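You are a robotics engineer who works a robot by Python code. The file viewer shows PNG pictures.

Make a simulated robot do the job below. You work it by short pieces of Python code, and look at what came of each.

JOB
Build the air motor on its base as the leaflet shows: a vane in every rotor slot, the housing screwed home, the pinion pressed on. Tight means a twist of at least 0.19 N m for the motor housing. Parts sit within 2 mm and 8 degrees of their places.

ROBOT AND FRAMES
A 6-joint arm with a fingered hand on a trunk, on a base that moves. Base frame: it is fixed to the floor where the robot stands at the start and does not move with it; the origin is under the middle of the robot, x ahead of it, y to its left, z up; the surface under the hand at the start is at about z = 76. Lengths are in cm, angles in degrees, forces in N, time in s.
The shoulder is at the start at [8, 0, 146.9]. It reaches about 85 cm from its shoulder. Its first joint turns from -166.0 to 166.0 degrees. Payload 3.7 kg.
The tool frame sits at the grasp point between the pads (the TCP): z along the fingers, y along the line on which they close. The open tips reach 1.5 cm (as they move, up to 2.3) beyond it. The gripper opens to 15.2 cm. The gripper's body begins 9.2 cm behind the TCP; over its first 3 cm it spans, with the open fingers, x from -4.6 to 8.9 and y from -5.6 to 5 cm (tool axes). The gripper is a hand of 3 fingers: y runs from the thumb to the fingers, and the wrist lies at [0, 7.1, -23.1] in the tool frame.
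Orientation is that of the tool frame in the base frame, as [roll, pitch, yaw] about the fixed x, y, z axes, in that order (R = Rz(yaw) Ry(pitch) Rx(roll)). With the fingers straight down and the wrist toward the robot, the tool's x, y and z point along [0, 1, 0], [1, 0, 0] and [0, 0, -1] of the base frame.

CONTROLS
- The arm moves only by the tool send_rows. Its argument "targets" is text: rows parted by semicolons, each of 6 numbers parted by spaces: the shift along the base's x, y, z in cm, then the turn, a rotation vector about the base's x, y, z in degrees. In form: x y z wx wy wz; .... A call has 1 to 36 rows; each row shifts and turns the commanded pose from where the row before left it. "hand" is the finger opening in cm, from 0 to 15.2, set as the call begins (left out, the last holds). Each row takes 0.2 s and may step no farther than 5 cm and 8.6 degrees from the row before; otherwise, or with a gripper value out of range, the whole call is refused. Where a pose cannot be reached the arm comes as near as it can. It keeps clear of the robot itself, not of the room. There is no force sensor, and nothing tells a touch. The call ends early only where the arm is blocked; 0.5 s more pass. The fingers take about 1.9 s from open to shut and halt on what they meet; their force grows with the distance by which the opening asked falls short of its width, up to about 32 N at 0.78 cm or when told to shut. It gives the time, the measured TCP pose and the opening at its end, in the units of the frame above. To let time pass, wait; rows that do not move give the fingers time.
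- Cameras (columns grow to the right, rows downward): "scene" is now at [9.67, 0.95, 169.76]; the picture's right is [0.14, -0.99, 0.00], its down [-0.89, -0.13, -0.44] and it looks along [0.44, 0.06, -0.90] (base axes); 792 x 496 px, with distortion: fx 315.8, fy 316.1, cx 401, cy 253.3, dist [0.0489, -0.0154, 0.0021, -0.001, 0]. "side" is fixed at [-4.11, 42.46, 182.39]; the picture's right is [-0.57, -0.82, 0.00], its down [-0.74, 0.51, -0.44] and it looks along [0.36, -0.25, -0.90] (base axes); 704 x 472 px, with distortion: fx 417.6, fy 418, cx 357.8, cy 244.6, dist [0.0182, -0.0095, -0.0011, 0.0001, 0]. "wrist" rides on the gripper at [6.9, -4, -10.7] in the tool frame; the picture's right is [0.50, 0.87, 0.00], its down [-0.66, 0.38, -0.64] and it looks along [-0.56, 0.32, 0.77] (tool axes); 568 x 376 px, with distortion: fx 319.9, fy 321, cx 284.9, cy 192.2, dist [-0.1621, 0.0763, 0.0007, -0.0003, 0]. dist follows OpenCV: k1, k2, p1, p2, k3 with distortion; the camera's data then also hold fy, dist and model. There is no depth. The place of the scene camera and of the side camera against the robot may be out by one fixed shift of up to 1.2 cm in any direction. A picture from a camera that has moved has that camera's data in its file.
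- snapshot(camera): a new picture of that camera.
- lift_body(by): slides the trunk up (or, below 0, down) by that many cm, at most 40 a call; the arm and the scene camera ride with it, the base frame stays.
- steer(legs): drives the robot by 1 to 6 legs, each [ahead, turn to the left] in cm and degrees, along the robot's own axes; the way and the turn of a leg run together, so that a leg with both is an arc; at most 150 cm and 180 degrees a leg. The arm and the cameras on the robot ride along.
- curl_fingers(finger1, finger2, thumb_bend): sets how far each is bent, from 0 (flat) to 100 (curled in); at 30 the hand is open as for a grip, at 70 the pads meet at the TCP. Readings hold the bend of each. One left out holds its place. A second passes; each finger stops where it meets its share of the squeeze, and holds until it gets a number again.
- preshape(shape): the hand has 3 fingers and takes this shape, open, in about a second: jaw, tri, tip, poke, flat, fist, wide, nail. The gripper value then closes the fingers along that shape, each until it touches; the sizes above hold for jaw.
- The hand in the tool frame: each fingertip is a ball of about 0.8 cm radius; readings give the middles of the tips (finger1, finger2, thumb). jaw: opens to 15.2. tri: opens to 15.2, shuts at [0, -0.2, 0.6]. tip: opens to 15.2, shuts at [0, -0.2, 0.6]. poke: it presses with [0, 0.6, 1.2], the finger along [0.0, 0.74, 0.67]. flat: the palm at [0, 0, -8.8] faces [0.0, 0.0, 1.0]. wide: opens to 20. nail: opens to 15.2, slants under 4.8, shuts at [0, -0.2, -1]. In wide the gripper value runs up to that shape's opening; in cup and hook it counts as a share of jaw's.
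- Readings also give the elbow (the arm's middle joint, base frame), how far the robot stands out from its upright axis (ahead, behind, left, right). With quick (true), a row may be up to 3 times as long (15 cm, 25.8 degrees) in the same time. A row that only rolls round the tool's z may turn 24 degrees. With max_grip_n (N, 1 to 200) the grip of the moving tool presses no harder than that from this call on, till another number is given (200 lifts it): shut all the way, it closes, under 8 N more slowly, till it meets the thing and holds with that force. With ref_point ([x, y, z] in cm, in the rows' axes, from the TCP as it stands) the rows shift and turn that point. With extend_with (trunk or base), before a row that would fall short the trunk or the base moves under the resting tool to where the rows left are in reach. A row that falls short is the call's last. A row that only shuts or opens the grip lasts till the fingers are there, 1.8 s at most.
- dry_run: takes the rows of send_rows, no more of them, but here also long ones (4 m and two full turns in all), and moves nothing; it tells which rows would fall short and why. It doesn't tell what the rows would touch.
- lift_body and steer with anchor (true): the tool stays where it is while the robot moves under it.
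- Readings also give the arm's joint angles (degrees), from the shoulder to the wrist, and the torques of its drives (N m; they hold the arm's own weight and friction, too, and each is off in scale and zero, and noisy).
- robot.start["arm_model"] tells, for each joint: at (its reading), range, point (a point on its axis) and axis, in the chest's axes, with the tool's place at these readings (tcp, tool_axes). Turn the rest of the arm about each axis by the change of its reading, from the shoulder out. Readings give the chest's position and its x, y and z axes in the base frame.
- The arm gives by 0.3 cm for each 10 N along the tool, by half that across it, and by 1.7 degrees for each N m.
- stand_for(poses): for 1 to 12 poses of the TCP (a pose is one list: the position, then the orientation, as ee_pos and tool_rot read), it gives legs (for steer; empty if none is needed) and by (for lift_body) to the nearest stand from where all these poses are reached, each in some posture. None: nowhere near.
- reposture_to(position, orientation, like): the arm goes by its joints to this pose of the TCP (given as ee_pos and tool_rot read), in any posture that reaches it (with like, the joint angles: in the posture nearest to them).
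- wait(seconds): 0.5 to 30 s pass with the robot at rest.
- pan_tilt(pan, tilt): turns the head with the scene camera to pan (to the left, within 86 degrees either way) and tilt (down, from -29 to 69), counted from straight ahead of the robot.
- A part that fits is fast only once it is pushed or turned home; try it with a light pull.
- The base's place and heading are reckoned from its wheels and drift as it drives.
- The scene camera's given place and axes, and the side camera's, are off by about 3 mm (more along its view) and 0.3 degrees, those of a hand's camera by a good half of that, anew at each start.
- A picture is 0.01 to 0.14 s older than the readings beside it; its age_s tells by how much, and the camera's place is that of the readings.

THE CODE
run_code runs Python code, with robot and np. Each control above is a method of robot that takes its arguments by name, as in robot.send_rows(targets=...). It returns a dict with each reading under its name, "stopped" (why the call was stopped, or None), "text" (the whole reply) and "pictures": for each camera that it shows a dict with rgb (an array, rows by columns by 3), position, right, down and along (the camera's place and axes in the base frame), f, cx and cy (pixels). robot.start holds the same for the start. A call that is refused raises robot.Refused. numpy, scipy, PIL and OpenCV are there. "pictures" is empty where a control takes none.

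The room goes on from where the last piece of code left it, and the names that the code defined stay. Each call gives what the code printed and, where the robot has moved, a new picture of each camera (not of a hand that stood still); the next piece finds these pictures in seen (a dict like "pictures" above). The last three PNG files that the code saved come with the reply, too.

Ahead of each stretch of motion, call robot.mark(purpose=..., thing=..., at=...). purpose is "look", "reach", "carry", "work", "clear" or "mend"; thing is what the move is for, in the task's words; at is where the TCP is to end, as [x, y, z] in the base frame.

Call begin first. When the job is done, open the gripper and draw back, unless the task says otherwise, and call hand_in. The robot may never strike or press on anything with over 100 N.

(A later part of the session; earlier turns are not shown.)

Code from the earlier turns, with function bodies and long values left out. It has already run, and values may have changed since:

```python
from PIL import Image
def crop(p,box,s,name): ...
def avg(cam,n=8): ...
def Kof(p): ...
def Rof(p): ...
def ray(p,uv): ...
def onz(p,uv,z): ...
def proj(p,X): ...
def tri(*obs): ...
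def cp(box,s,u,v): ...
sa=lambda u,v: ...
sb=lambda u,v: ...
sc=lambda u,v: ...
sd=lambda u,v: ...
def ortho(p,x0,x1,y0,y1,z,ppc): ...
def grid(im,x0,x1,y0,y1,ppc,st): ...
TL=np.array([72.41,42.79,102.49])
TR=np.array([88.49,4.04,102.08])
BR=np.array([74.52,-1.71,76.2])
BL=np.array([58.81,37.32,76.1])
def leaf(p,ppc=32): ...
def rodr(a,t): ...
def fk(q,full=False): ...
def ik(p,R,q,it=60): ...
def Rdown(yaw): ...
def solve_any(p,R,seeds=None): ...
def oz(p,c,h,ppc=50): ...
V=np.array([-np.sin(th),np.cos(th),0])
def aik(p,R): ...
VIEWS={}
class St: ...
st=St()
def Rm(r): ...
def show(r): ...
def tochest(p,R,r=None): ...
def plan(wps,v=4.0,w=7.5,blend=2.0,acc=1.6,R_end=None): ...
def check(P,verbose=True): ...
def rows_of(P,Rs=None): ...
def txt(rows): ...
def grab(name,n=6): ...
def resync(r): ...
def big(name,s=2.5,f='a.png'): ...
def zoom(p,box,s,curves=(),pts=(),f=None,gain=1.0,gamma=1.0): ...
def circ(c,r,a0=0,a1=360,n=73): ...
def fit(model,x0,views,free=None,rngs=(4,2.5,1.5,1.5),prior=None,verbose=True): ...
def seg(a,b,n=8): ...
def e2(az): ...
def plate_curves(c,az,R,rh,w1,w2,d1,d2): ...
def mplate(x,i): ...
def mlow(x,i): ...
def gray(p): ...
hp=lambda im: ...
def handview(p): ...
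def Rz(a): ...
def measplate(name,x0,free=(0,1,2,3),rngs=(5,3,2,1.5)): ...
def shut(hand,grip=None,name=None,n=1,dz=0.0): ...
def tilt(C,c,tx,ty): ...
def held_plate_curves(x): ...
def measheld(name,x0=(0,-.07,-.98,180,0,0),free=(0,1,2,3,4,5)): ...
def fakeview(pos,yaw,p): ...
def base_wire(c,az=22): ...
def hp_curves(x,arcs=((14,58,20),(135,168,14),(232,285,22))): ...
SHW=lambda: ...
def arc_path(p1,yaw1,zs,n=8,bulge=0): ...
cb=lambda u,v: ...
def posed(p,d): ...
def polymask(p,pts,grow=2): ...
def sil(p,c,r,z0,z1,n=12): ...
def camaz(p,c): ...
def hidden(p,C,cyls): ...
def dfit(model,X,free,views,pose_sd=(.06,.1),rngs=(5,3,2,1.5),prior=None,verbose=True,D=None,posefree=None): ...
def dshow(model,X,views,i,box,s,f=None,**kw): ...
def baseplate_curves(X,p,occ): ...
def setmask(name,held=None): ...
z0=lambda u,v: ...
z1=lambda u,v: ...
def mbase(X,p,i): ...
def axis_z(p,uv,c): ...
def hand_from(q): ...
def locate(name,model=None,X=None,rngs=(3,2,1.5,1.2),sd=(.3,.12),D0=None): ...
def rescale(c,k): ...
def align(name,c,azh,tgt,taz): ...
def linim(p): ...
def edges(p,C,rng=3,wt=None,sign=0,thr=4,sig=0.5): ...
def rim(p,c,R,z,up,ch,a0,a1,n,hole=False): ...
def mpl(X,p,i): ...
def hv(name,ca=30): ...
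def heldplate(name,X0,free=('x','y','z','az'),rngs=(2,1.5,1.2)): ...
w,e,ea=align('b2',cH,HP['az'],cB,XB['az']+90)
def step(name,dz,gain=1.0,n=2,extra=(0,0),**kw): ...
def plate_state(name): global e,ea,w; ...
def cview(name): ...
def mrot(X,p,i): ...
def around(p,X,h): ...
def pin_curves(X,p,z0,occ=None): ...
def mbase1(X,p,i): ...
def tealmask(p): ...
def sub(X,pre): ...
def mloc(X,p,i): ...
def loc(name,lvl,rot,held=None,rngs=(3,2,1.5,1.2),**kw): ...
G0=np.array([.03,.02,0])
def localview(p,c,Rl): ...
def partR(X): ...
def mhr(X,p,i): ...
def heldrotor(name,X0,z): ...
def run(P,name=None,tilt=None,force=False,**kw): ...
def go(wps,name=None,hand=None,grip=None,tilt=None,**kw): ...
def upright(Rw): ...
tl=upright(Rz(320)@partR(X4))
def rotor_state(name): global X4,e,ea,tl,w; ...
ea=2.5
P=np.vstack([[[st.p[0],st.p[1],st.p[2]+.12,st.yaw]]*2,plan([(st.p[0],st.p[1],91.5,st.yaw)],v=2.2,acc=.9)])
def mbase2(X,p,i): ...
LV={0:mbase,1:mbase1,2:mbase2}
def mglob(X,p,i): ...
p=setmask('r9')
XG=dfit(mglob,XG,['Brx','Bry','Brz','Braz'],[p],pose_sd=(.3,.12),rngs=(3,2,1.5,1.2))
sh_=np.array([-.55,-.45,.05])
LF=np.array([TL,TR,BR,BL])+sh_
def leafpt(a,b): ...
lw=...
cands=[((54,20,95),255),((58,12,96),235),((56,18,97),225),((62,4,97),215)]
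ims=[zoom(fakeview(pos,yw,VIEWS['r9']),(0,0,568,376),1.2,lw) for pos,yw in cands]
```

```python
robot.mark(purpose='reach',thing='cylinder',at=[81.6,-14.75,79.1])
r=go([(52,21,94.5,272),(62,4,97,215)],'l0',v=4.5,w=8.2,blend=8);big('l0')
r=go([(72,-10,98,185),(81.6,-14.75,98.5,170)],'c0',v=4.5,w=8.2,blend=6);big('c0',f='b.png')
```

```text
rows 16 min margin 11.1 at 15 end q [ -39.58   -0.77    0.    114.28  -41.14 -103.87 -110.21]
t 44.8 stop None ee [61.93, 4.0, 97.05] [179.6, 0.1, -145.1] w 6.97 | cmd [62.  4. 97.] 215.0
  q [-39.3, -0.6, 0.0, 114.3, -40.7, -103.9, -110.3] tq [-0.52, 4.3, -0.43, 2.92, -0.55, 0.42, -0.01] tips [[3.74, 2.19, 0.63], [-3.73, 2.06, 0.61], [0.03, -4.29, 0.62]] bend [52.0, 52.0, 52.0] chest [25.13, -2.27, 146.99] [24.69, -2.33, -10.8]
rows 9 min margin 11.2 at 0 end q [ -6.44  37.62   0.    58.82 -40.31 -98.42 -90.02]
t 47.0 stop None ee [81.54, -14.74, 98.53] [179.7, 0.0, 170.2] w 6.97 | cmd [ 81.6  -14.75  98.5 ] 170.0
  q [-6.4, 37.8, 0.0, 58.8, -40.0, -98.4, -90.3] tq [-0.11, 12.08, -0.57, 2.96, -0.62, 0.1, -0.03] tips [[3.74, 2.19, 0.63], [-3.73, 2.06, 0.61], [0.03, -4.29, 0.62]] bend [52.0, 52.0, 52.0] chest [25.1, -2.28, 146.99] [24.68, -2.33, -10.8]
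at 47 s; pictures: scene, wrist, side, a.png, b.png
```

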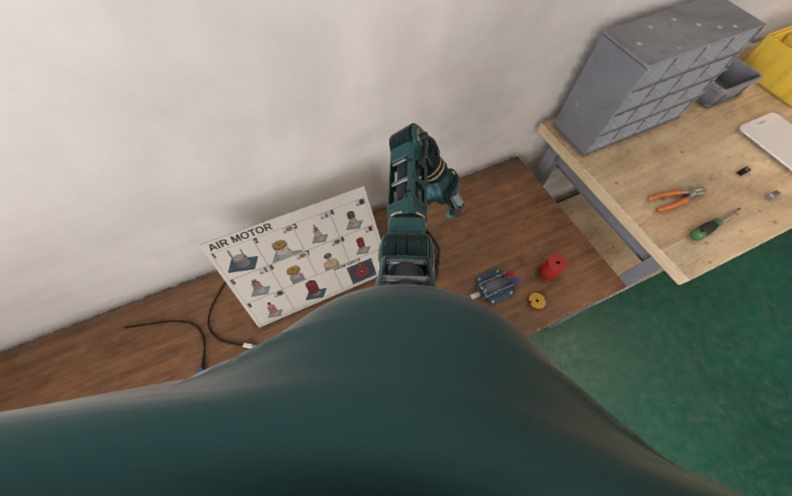

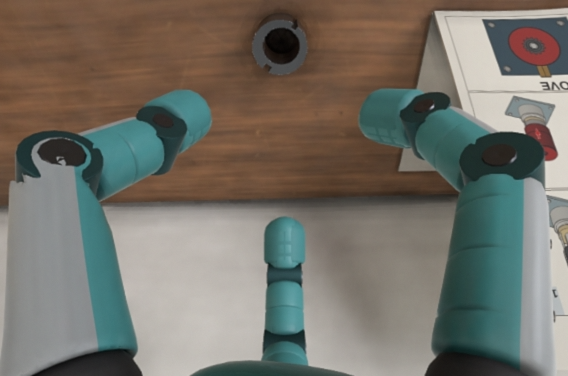

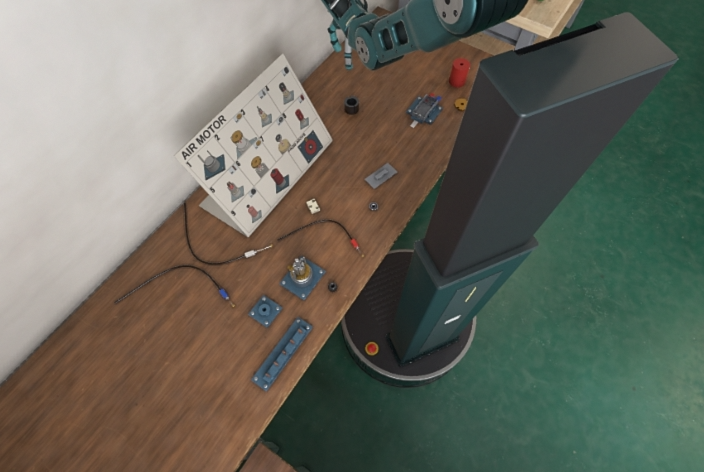

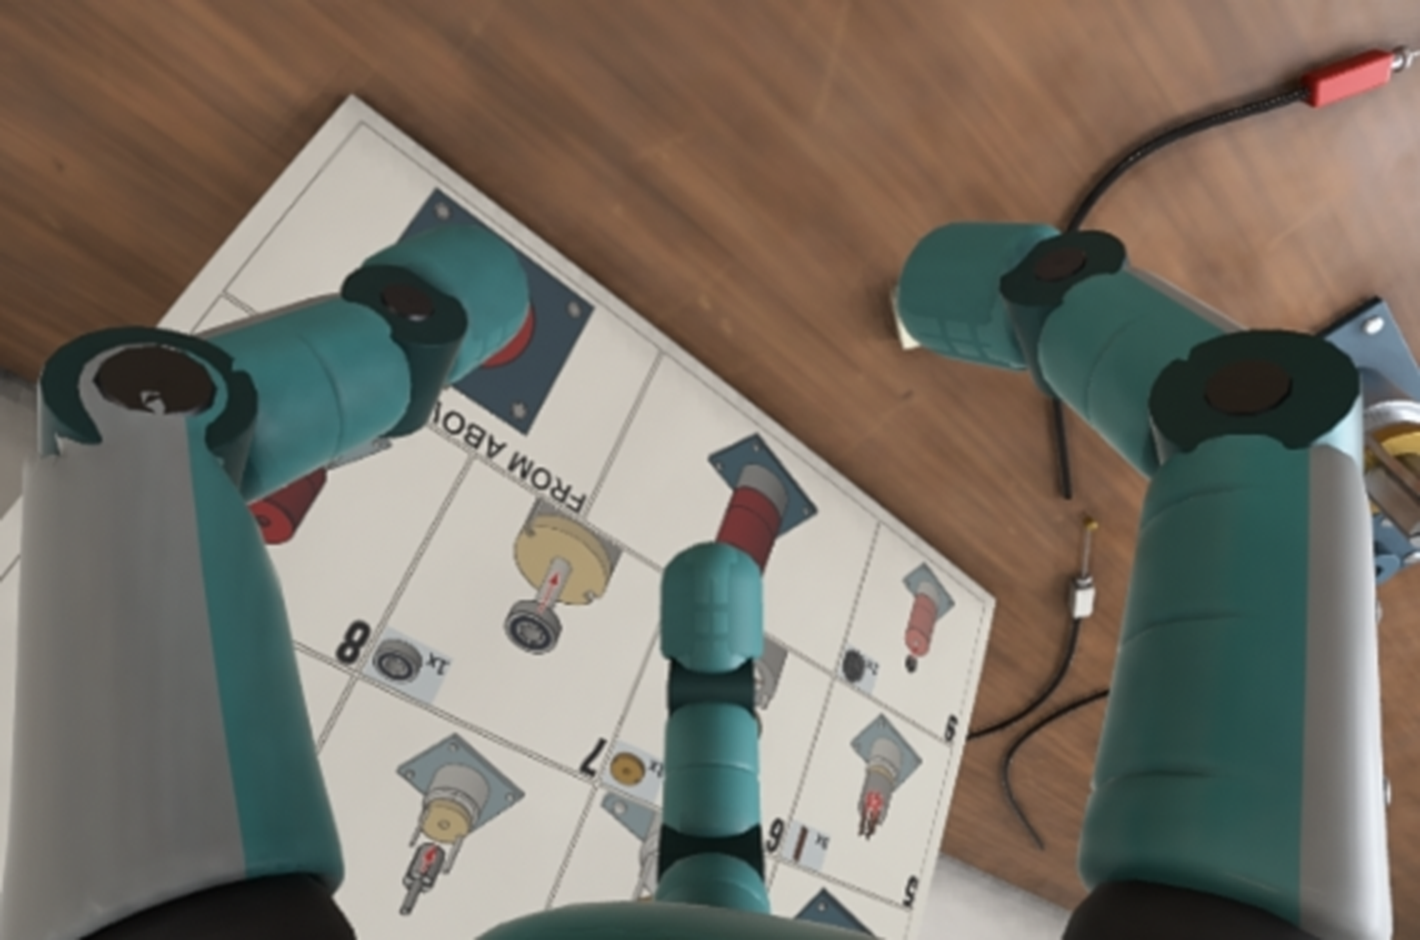

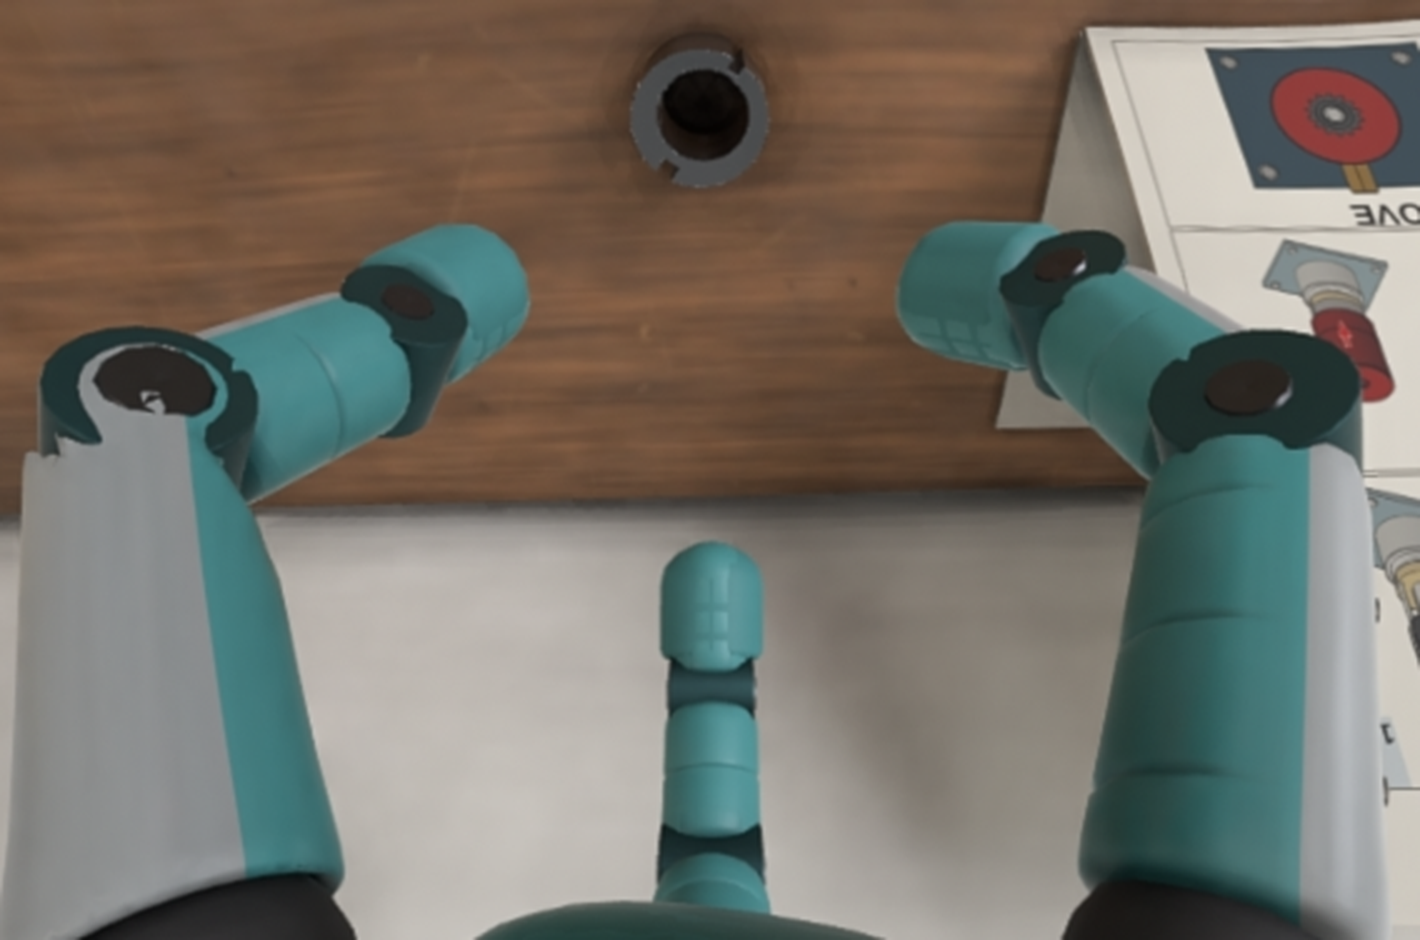

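```python
def mcyl(X,p,i):
    c=np.array([X['x'],X['y'],X['z']]);Rl=partR(X);q=localview(p,c,Rl);az=X['az'];u,v=e2(az);R=X['R'];O=np.zeros(3);ca=p['ca'];o=[];K=dict(thr=3);ch=.03
    a=X['az0']
    for a0,a1 in((a+12,a+170),(a+190,a+348)): o.append((circ([0,0,-.01],R-.015,a0,a1,45),K))
    o.append((circ(-u*X['e']+[0,0,-.01],X['rb']+.015,0,354,60),K))
    for sg,w,d in((1,X['w1'],X['n1']),(-1,X['w2'],X['n2'])):
        for s in(1,-1): o.append((seg(sg*u*(d+.1)+s*v*(w/2+.015),sg*u*(R-.12)+s*v*(w/2+.015),5),K))
        o.append((seg(sg*u*(d-.015)+v*(w/2-.1),sg*u*(d-.015)-v*(w/2-.1),5),K))
    if p.get('low',True):
        o.append((rim(q,O,R,-X['h'],-1,ch,ca-17,ca+55,24),dict(thr=2)));o.append((rim(q,O,R,-X['h'],-1,ch,ca-60,ca-42,6),dict(thr=2)))
    return [(C@Rl.T+c,k) for C,k in o]
p=setmask('c0');p['ca']=200;p['low']=False;c=onz(p,cb(700,118),79.45);print(c)
XC=dict(x=c[0],y=c[1],z=79.45,az=-10,az0=-10,R=2.5,e=.2,rb=1.65,w1=.675,w2=.48,n1=1.862,n2=2.062,h=3.45)
XC=dfit(mcyl,XC,['x','y','az','R','e','rb'],[p],pose_sd=None,rngs=(3,2,1.5));dshow(mcyl,XC,[p],0,(240,5,320,85),10,'b.png')
r=robot.lift_body(by=-14);st.r=r;st.p=st.p+[0,0,-14];show(r);grab('c1');big('c1')
```

```text
[ 81.53 -15.29  79.45]
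n 175 med 0.149 x=81.643(0.009) y=-15.245(0.006) az=-13.891(0.330) R=2.498(0.007) e=0.217(0.013) rb=1.650(0.007)
t 49.3 stop None ee [81.44, -14.72, 84.59] [179.7, 0.0, 170.2] w 6.97 | cmd [ 81.6  -14.75  84.5 ] 170.0
  q [-6.4, 37.6, 0.0, 59.2, -40.1, -98.5, -90.4] tq [-0.29, 12.83, -0.49, 2.63, -0.55, 0.17, 0.0] tips [[3.74, 2.19, 0.63], [-3.73, 2.06, 0.61], [0.03, -4.29, 0.62]] bend [52.0, 52.0, 52.0] chest [24.95, -2.41, 132.91] [24.69, -2.34, -10.8]
at 49 s; pictures: scene, wrist, side, b.png, a.png
```

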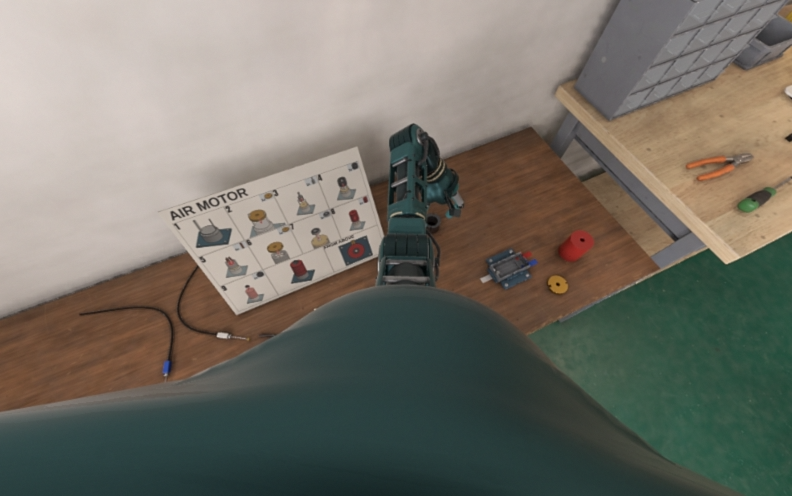

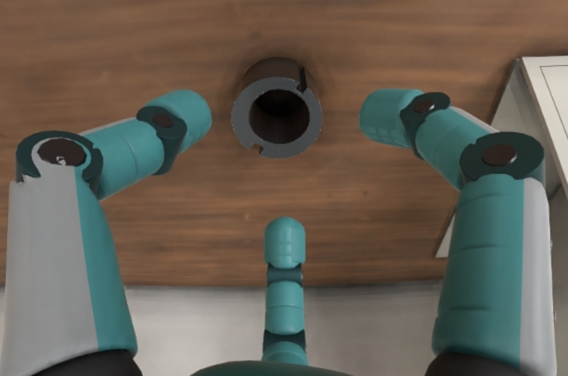

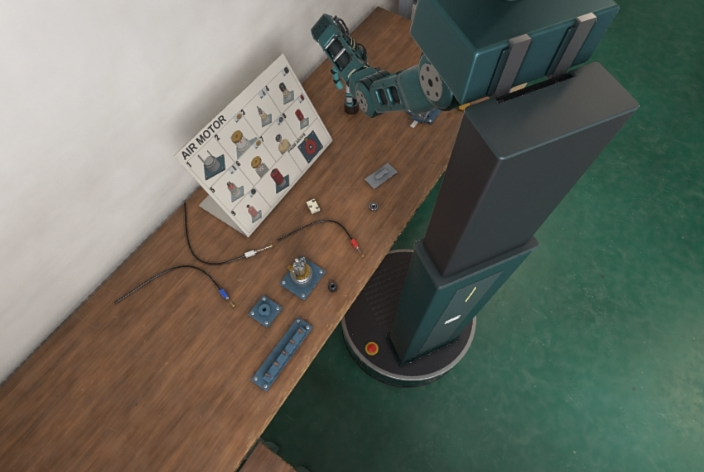

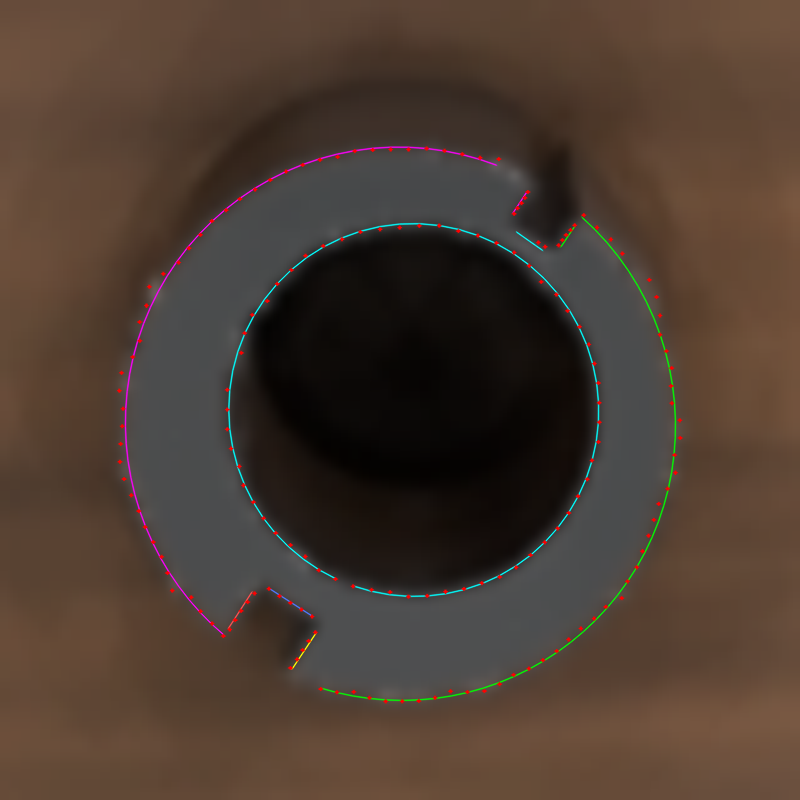

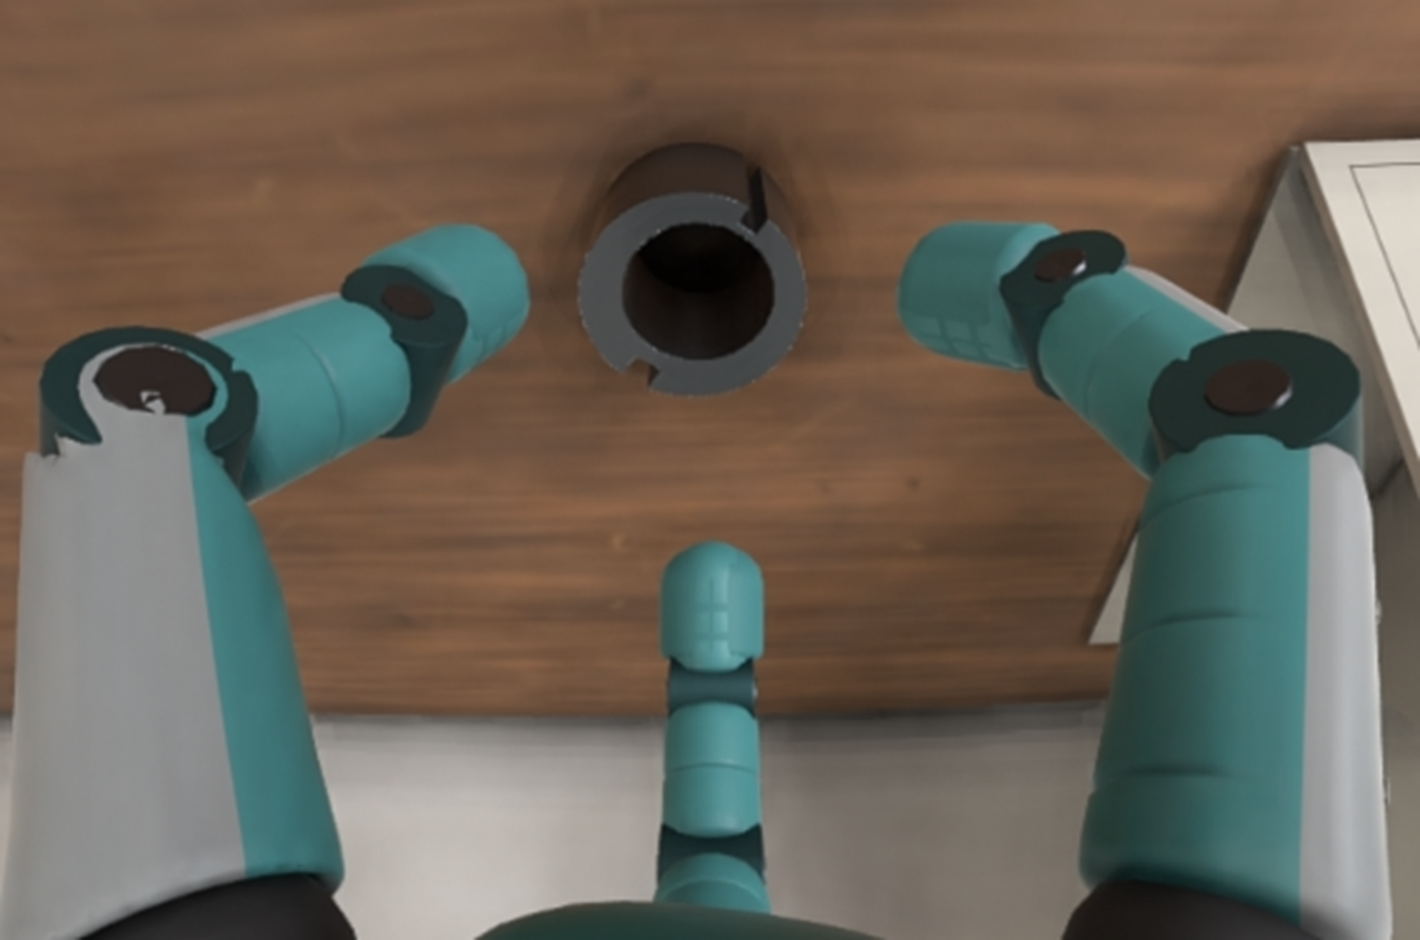

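```python
p=setmask('c1');p['ca']=200;p['low']=True
XC.update(R=2.5,az0=-14);XC=dfit(mcyl,XC,['x','y','z','az','e','rb','h','w1','w2','n1','n2'],[p],pose_sd=None,rngs=(4,2,1.5,1.2));dshow(mcyl,XC,[p],0,(220,45,335,170),8,'a.png')
def towardhand(X,p,keys=('x','y','z')):
    hp_,R=hand_from(p);c=R.T@(np.array([X[k] for k in keys])-hp_);return hp_,R,c
hp_,R,c=towardhand(XC,p);print(hp_,c)
yw=XC['az']+180;t=np.array([XC['x'],XC['y'],XC['z']-.5])-Rz(yw)@G0-(hp_-st.p)*.7
r=go([(t[0],t[1],82,yw),(*t,yw)],'c2',v=1.8,acc=.7)
HC=dict(XC,x=0,y=0,z=.5,az=180,az0=180,tx=0,ty=0);h=hv('c2');HC=dfit(mcyl,HC,['x','y','z','az','tx','ty','e','rb','h'],[h],pose_sd=None,rngs=(6,4,2,1.5,1.2));dshow(mcyl,HC,[h],0,(205,80,365,235),6,'b.png');
```

```text
n 208 med 0.147 x=81.745(0.015) y=-15.096(0.006) z=79.376(0.031) az=-13.681(0.184) e=0.216(0.010) rb=1.652(0.006) h=3.424(0.039) w1=0.648(0.024) w2=0.458(0.017) n1=1.871(0.021) n2=2.087(0.014)
[ 81.43 -14.76  84.48] [-0.37  0.31 -5.1 ]
rows 6 min margin 8.7 at 5 end q [ -6.21  43.31   0.    35.43 -39.49 -87.02 -76.02]
t 50.8 stop None ee [81.76, -15.09, 78.95] [179.9, -0.1, 166.4] w 6.97 | cmd [ 81.9  -15.07  78.89] 166.3
  q [-6.0, 42.4, 0.0, 37.3, -39.3, -87.5, -77.0] tq [-0.24, 13.15, -0.57, 2.73, -0.61, -0.12, -0.02] tips [[3.74, 2.19, 0.63], [-3.73, 2.06, 0.61], [0.03, -4.29, 0.62]] bend [52.0, 52.0, 52.0] chest [24.97, -2.42, 132.91] [24.69, -2.33, -10.8]
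n 197 med 0.186 x=-0.107(0.015) y=0.006(0.009) z=0.565(0.023) az=179.762(0.185) tx=0.643(0.204) ty=-0.168(0.239) e=0.212(0.008) rb=1.655(0.005) h=3.368(0.047)
at 51 s; pictures: scene, wrist, side, a.png, b.png
```

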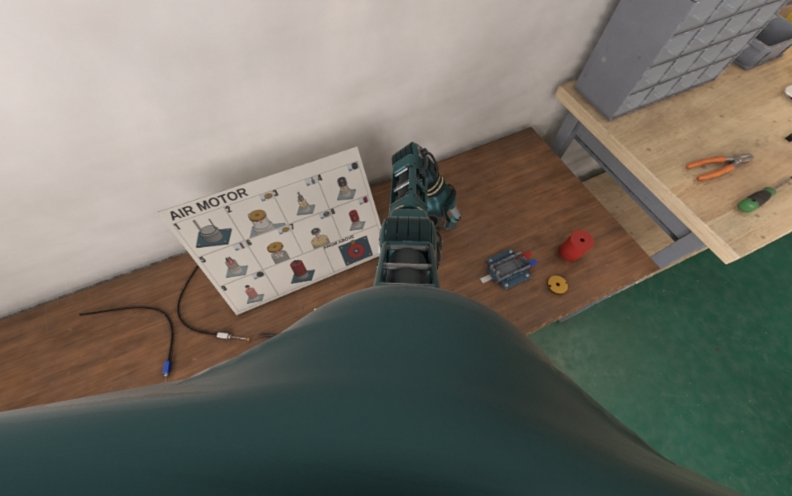

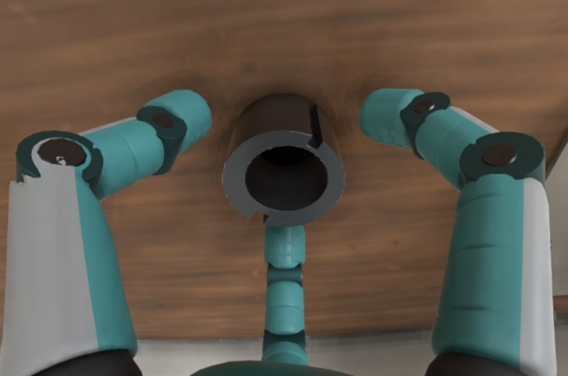

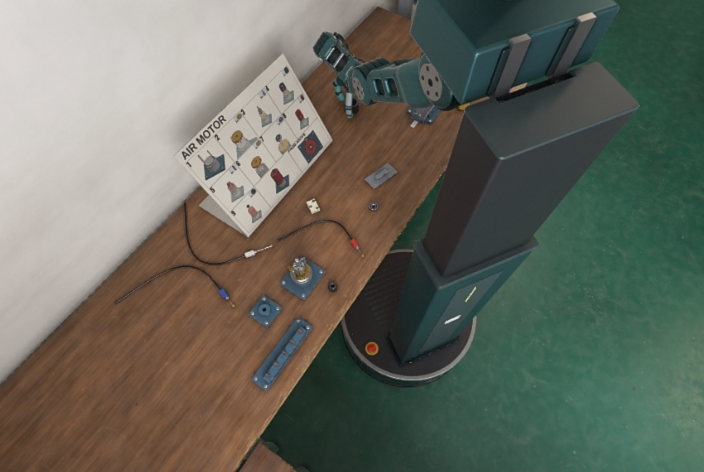

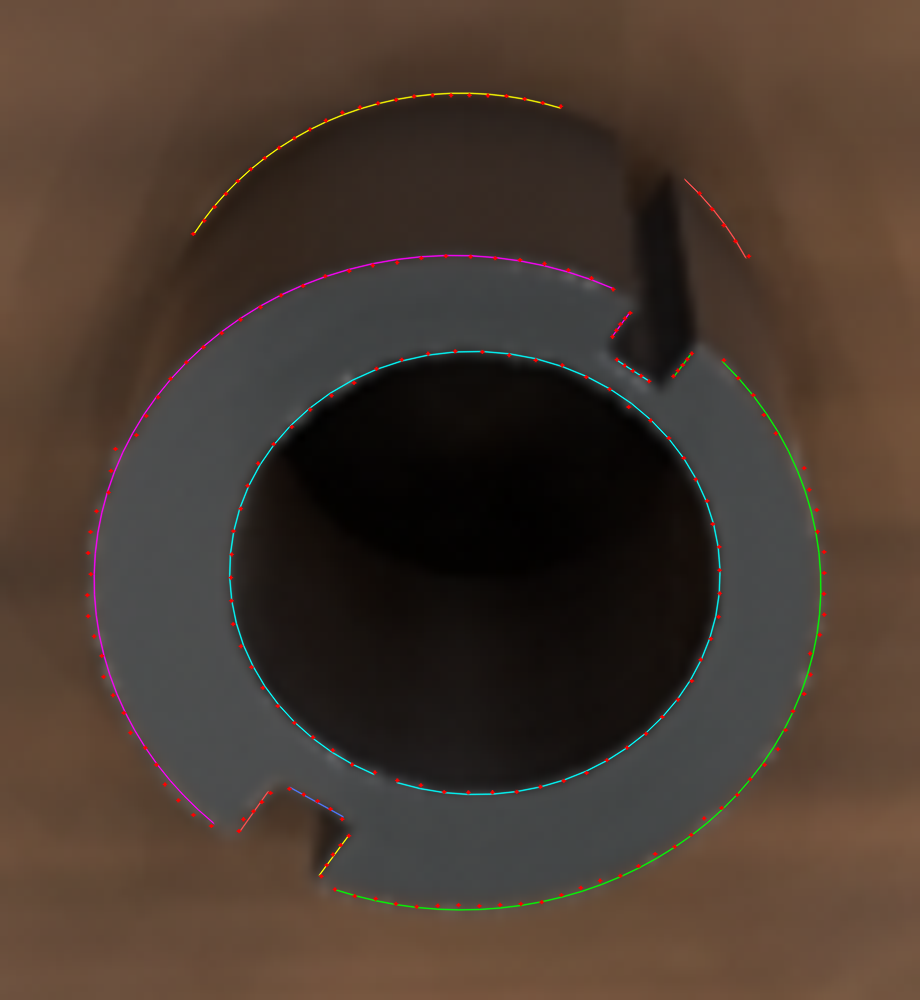

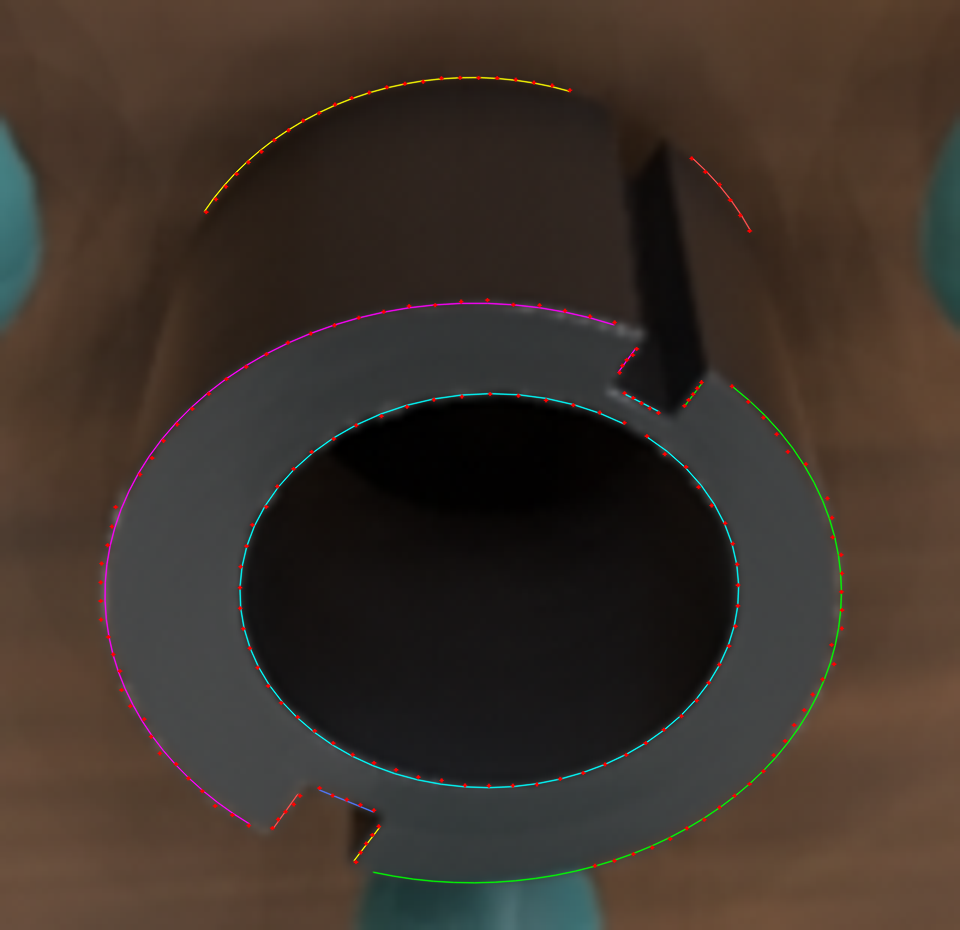

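```python
d=Rz(st.yaw)@(np.array([HC['x'],HC['y'],0])-G0)
r=run(np.array([[st.p[0]+d[0],st.p[1]+d[1],st.p[2],st.yaw]]*5),'c3',hand=0,max_grip_n=20)
def fitcyl(name,X0,free=('x','y','z','az','tx','ty'),rngs=(3,2,1.5,1.2)):
    h=hv(name);X=dfit(mcyl,X0,list(free),[h],pose_sd=None,rngs=rngs);return X,h
HC.update(h=3.43,e=.215,rb=1.653)
X3,h=fitcyl('c3',HC)
robot.mark(purpose='carry',thing='cylinder',at=[38.93,30.28,84.2])
r=go([(st.p[0],st.p[1],st.p[2]+2,st.yaw)],'c4',v=1,acc=.5)
X4c,h=fitcyl('c4',X3);dshow(mcyl,X4c,[h],0,(205,80,365,235),6,'b.png');
```

```text
rows 5 min margin 7.9 at 0 end q [ -6.21  43.83   0.    34.4  -39.51 -86.61 -75.69]
t 52.3 stop None ee [82.03, -15.17, 78.97] [179.9, -0.1, 166.4] w 4.58 | cmd [ 82.03 -15.09  78.89] 166.3
  q [-6.0, 43.4, 0.0, 35.2, -39.3, -86.7, -76.3] tq [-0.25, 13.26, -0.47, 2.48, -0.51, -0.07, -0.03] tips [[2.68, 1.62, 0.55], [-2.64, 1.5, 0.6], [-0.02, -3.03, 0.67]] bend [58.0, 58.0, 58.0] chest [24.98, -2.42, 132.91] [24.69, -2.33, -10.8]
n 184 med 0.152 x=0.120(0.007) y=0.007(0.005) z=0.571(0.012) az=179.364(0.172) tx=0.314(0.152) ty=0.117(0.140)
rows 4 min margin 9.3 at 0 end q [ -6.21  41.64   0.    43.33 -39.45 -91.82 -79.98]
t 53.5 stop None ee [81.85, -15.14, 80.86] [179.9, -0.1, 166.4] w 4.59 | cmd [ 82.03 -15.09  80.89] 166.3
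  q [-6.0, 41.2, 0.0, 44.3, -39.3, -92.0, -80.6] tq [-0.15, 14.52, -0.36, 2.81, -0.76, 0.0, -0.04] tips [[2.72, 1.48, 0.55], [-2.58, 1.53, 0.49], [-0.04, -2.88, 0.53]] bend [58.0, 59.0, 58.0] chest [25.05, -2.32, 133.02] [24.69, -2.33, -10.8]
n 182 med 0.171 x=0.112(0.007) y=-0.025(0.005) z=0.571(0.011) az=179.137(0.189) tx=0.127(0.146) ty=0.100(0.135)
at 53 s; pictures: scene, wrist, side, b.png
```

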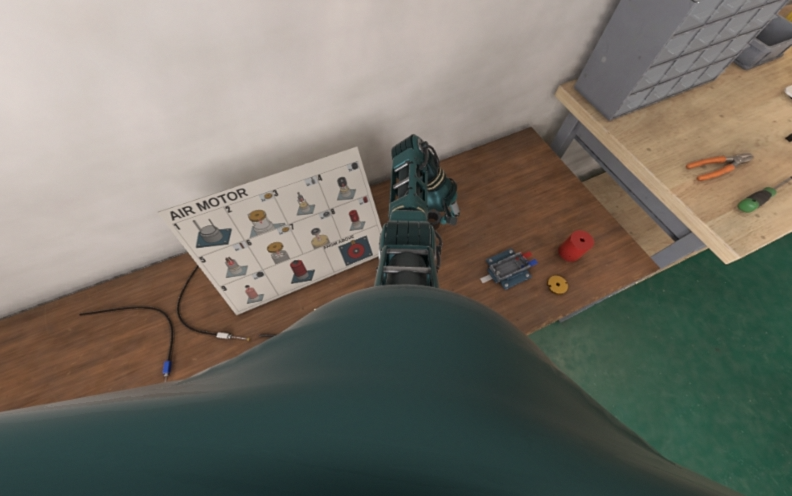

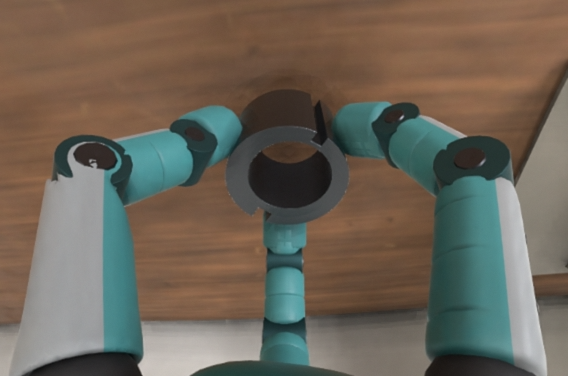

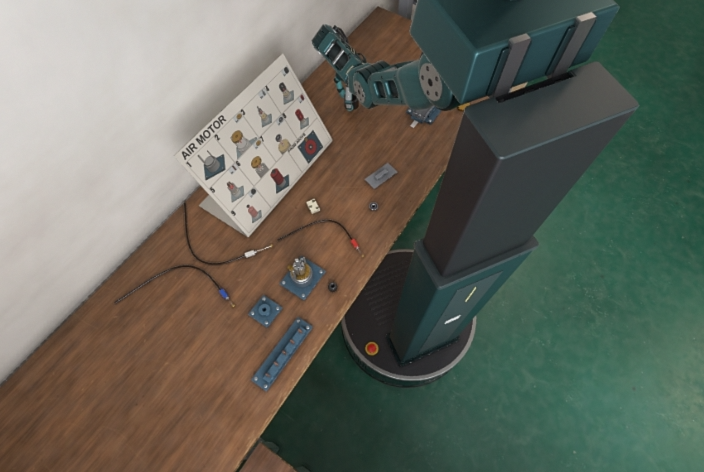

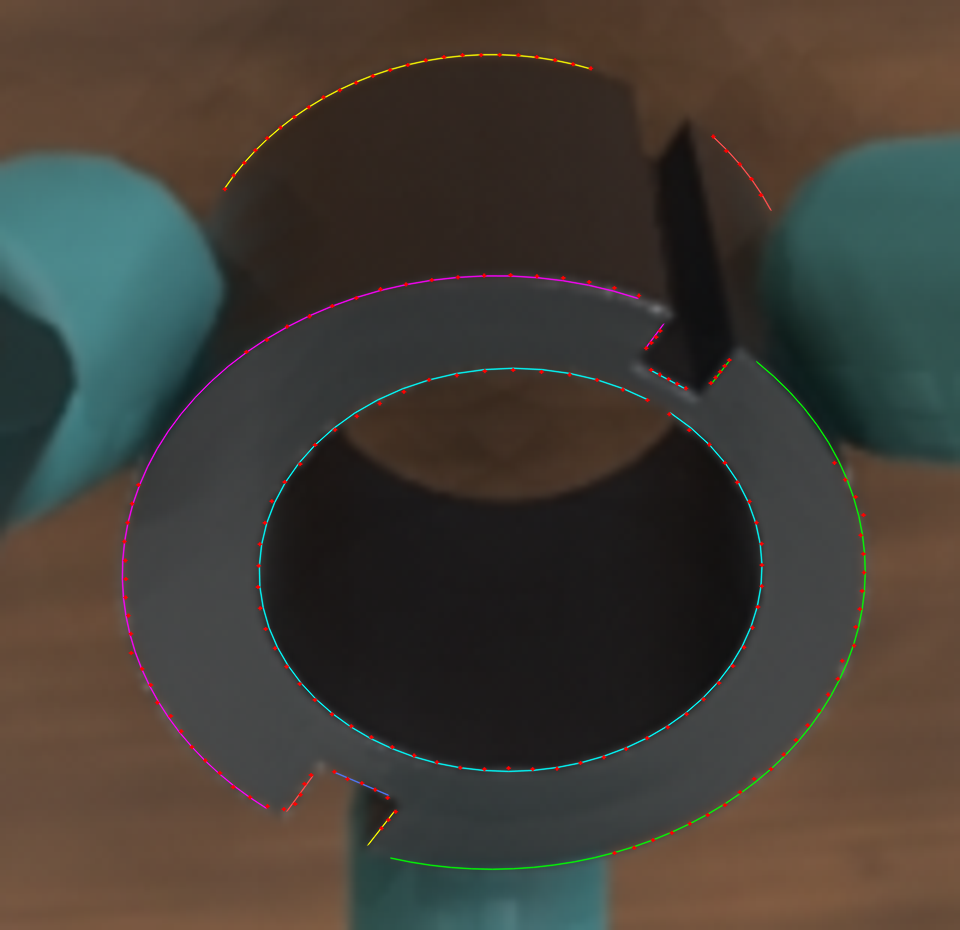

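```python
r=robot.lift_body(by=14);st.r=r;st.p=st.p+[0,0,14];show(r)
XB=sub(XG,'B');cB=np.array([XB['x'],XB['y'],0])
yw=XB['az']+90-X4c['az']+360;t=cB-Rz(yw)@np.array([X4c['x'],X4c['y'],0])+[.2,.03,0];print(t,yw)
r=go([(70,-10,94.5,182),(58,10,93.5,235),(47,25,92.5,275),(t[0],t[1],92,yw)],'c5',v=4.2,w=8,blend=7,acc=1.2);big('c5')
```

```text
t 55.7 stop None ee [81.99, -15.14, 94.79] [179.9, -0.1, 166.4] w 4.59 | cmd [ 82.03 -15.09  94.89] 166.3
  q [-6.0, 41.3, 0.0, 44.1, -39.3, -92.0, -80.6] tq [-0.23, 13.64, -0.59, 3.1, -0.8, -0.24, -0.08] tips [[2.72, 1.48, 0.55], [-2.58, 1.53, 0.49], [-0.04, -2.88, 0.53]] bend [58.0, 59.0, 58.0] chest [25.17, -2.34, 146.88] [24.69, -2.33, -10.8]
[39.11 30.42  0.  ] 292.84813523013236
rows 21 min margin 14.7 at 4 end q [-101.75    2.9     0.     99.24  -36.7   -85.68 -114.74]
t 60.4 stop None ee [38.85, 30.5, 92.07] [179.9, -0.1, -67.2] w 4.58 | cmd [39.11 30.43 92.  ] 292.8
  q [-101.8, 2.9, 0.0, 99.4, -36.5, -85.9, -114.8] tq [-0.11, 6.38, -0.51, 3.56, -0.68, 0.42, -0.08] tips [[2.72, 1.48, 0.55], [-2.58, 1.53, 0.49], [-0.04, -2.88, 0.53]] bend [59.0, 59.0, 58.0] chest [24.84, -2.23, 146.89] [24.69, -2.33, -10.8]
at 60 s; pictures: scene, wrist, side, a.png
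```

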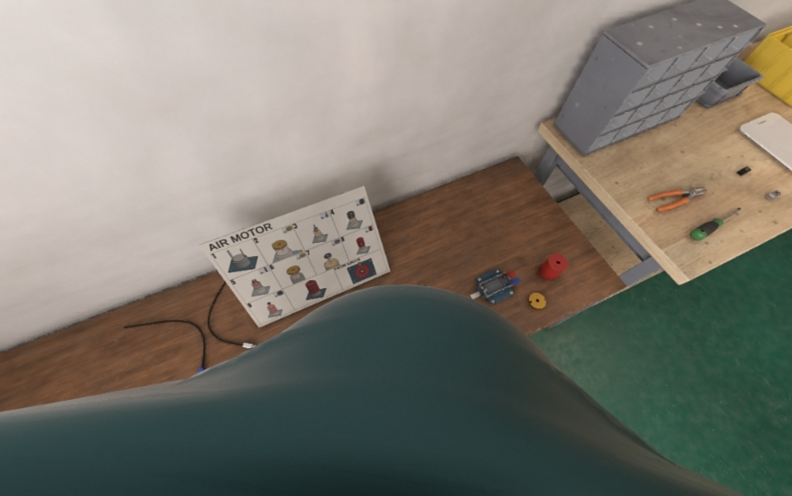

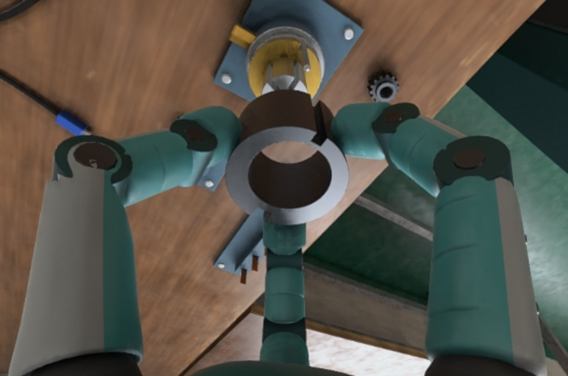

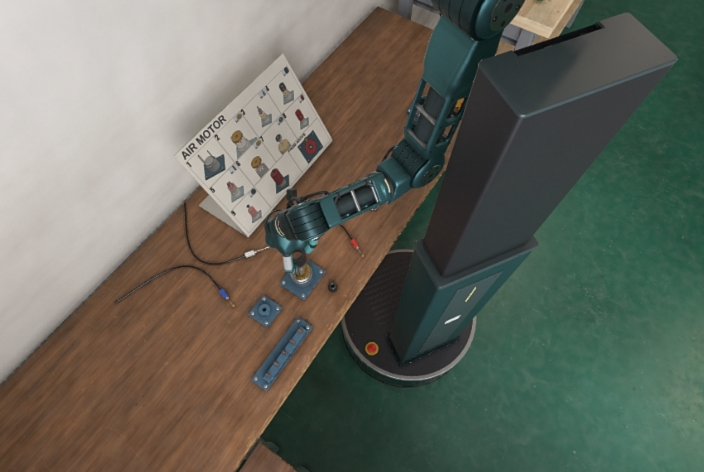

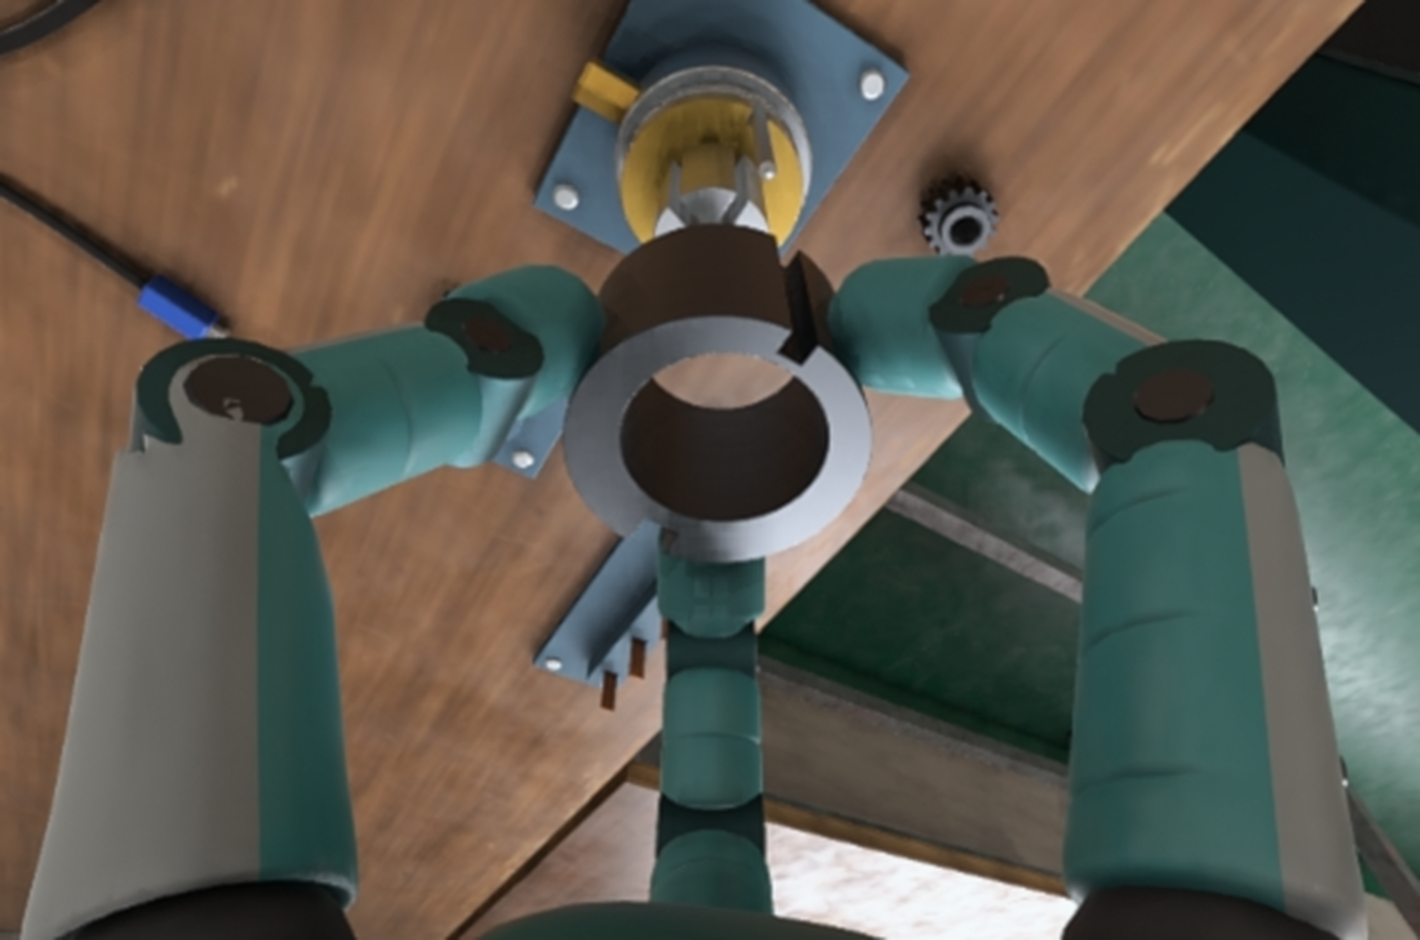

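```python
cylpts=np.vstack([circ([.11,-.02,.57],2.55),circ([.11,-.02,-2.87],2.55)])
def cyl_state(name,tgt_off=.02):
    global w,e,ea,X4c,tl
    X4c,h=fitcyl(name,X4c,rngs=(2,1.5,1.2));hp_,R=loc(name,2,False,held=cylpts)
    b=np.array([X4c['x'],X4c['y'],X4c['z']])+partR(X4c)@[0,0,-X4c['h']]
    w,e,ea=align(name,b,X4c['az'],cB+tgt_off*V,XB['az']+90);tl=upright(R@partR(X4c));print(' tilt fix',tl)
cyl_state('c5')
r=go([(st.p[0]+e[0]-.05,st.p[1]+e[1],st.p[2]+85.85-w[2],st.yaw+ea)],'c6',v=1.2,acc=.5)
cyl_state('c6');dshow(mglob,XG,[VIEWS['c6']],0,(200,0,380,230),5,'a.png');
```

```text
n 180 med 0.187 x=0.075(0.007) y=-0.013(0.005) z=0.566(0.011) az=179.167(0.197) tx=-0.039(0.159) ty=-0.470(0.139)
n 208 med 0.117 
 D [[-0.015, 0.142, 0.033, -0.079, -0.084, -0.008]]
 hand [38.731, 30.476, 92.075] [ -0.19  -0.   -67.21] minus cmd [-0.382, 0.051, 0.075] dyaw -0.06
 part at [38.748, 30.371, 89.211] err [0.178, -0.072] az err 0.03
 tilt fix [ 0.53 -0.03  0.  ]
rows 5 min margin 30.3 at 0 end q [-100.95    2.52    0.     92.39  -37.03  -79.38 -111.02]
t 61.9 stop None ee [38.93, 30.26, 88.51] [179.7, 0.1, -67.1] w 4.5 | cmd [39.24 30.35 88.64] 292.9
  q [-101.4, 2.6, 0.0, 92.3, -36.8, -79.7, -110.5] tq [-0.34, 6.26, -0.44, 3.6, -0.73, 0.37, -0.03] tips [[2.72, 1.48, 0.55], [-2.58, 1.53, 0.49], [-0.04, -2.88, 0.53]] bend [59.0, 59.0, 59.0] chest [24.86, -2.23, 146.89] [24.69, -2.33, -10.8]
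n 181 med 0.170 x=0.079(0.007) y=-0.015(0.005) z=0.560(0.012) az=179.476(0.158) tx=-0.228(0.151) ty=-0.384(0.138)
n 169 med 0.108 
 D [[0.017, 0.02, -0.03, -0.038, -0.052, -0.03]]
 hand [38.902, 30.37, 88.601] [ -0.36   0.29 -67.2 ] minus cmd [-0.339, 0.017, -0.038] dyaw -0.08
 part at [38.893, 30.271, 85.73] err [0.033, 0.028] az err -0.29
 tilt fix [ 0.32 -0.51  0.  ]
at 62 s; pictures: scene, wrist, side, a.png
```

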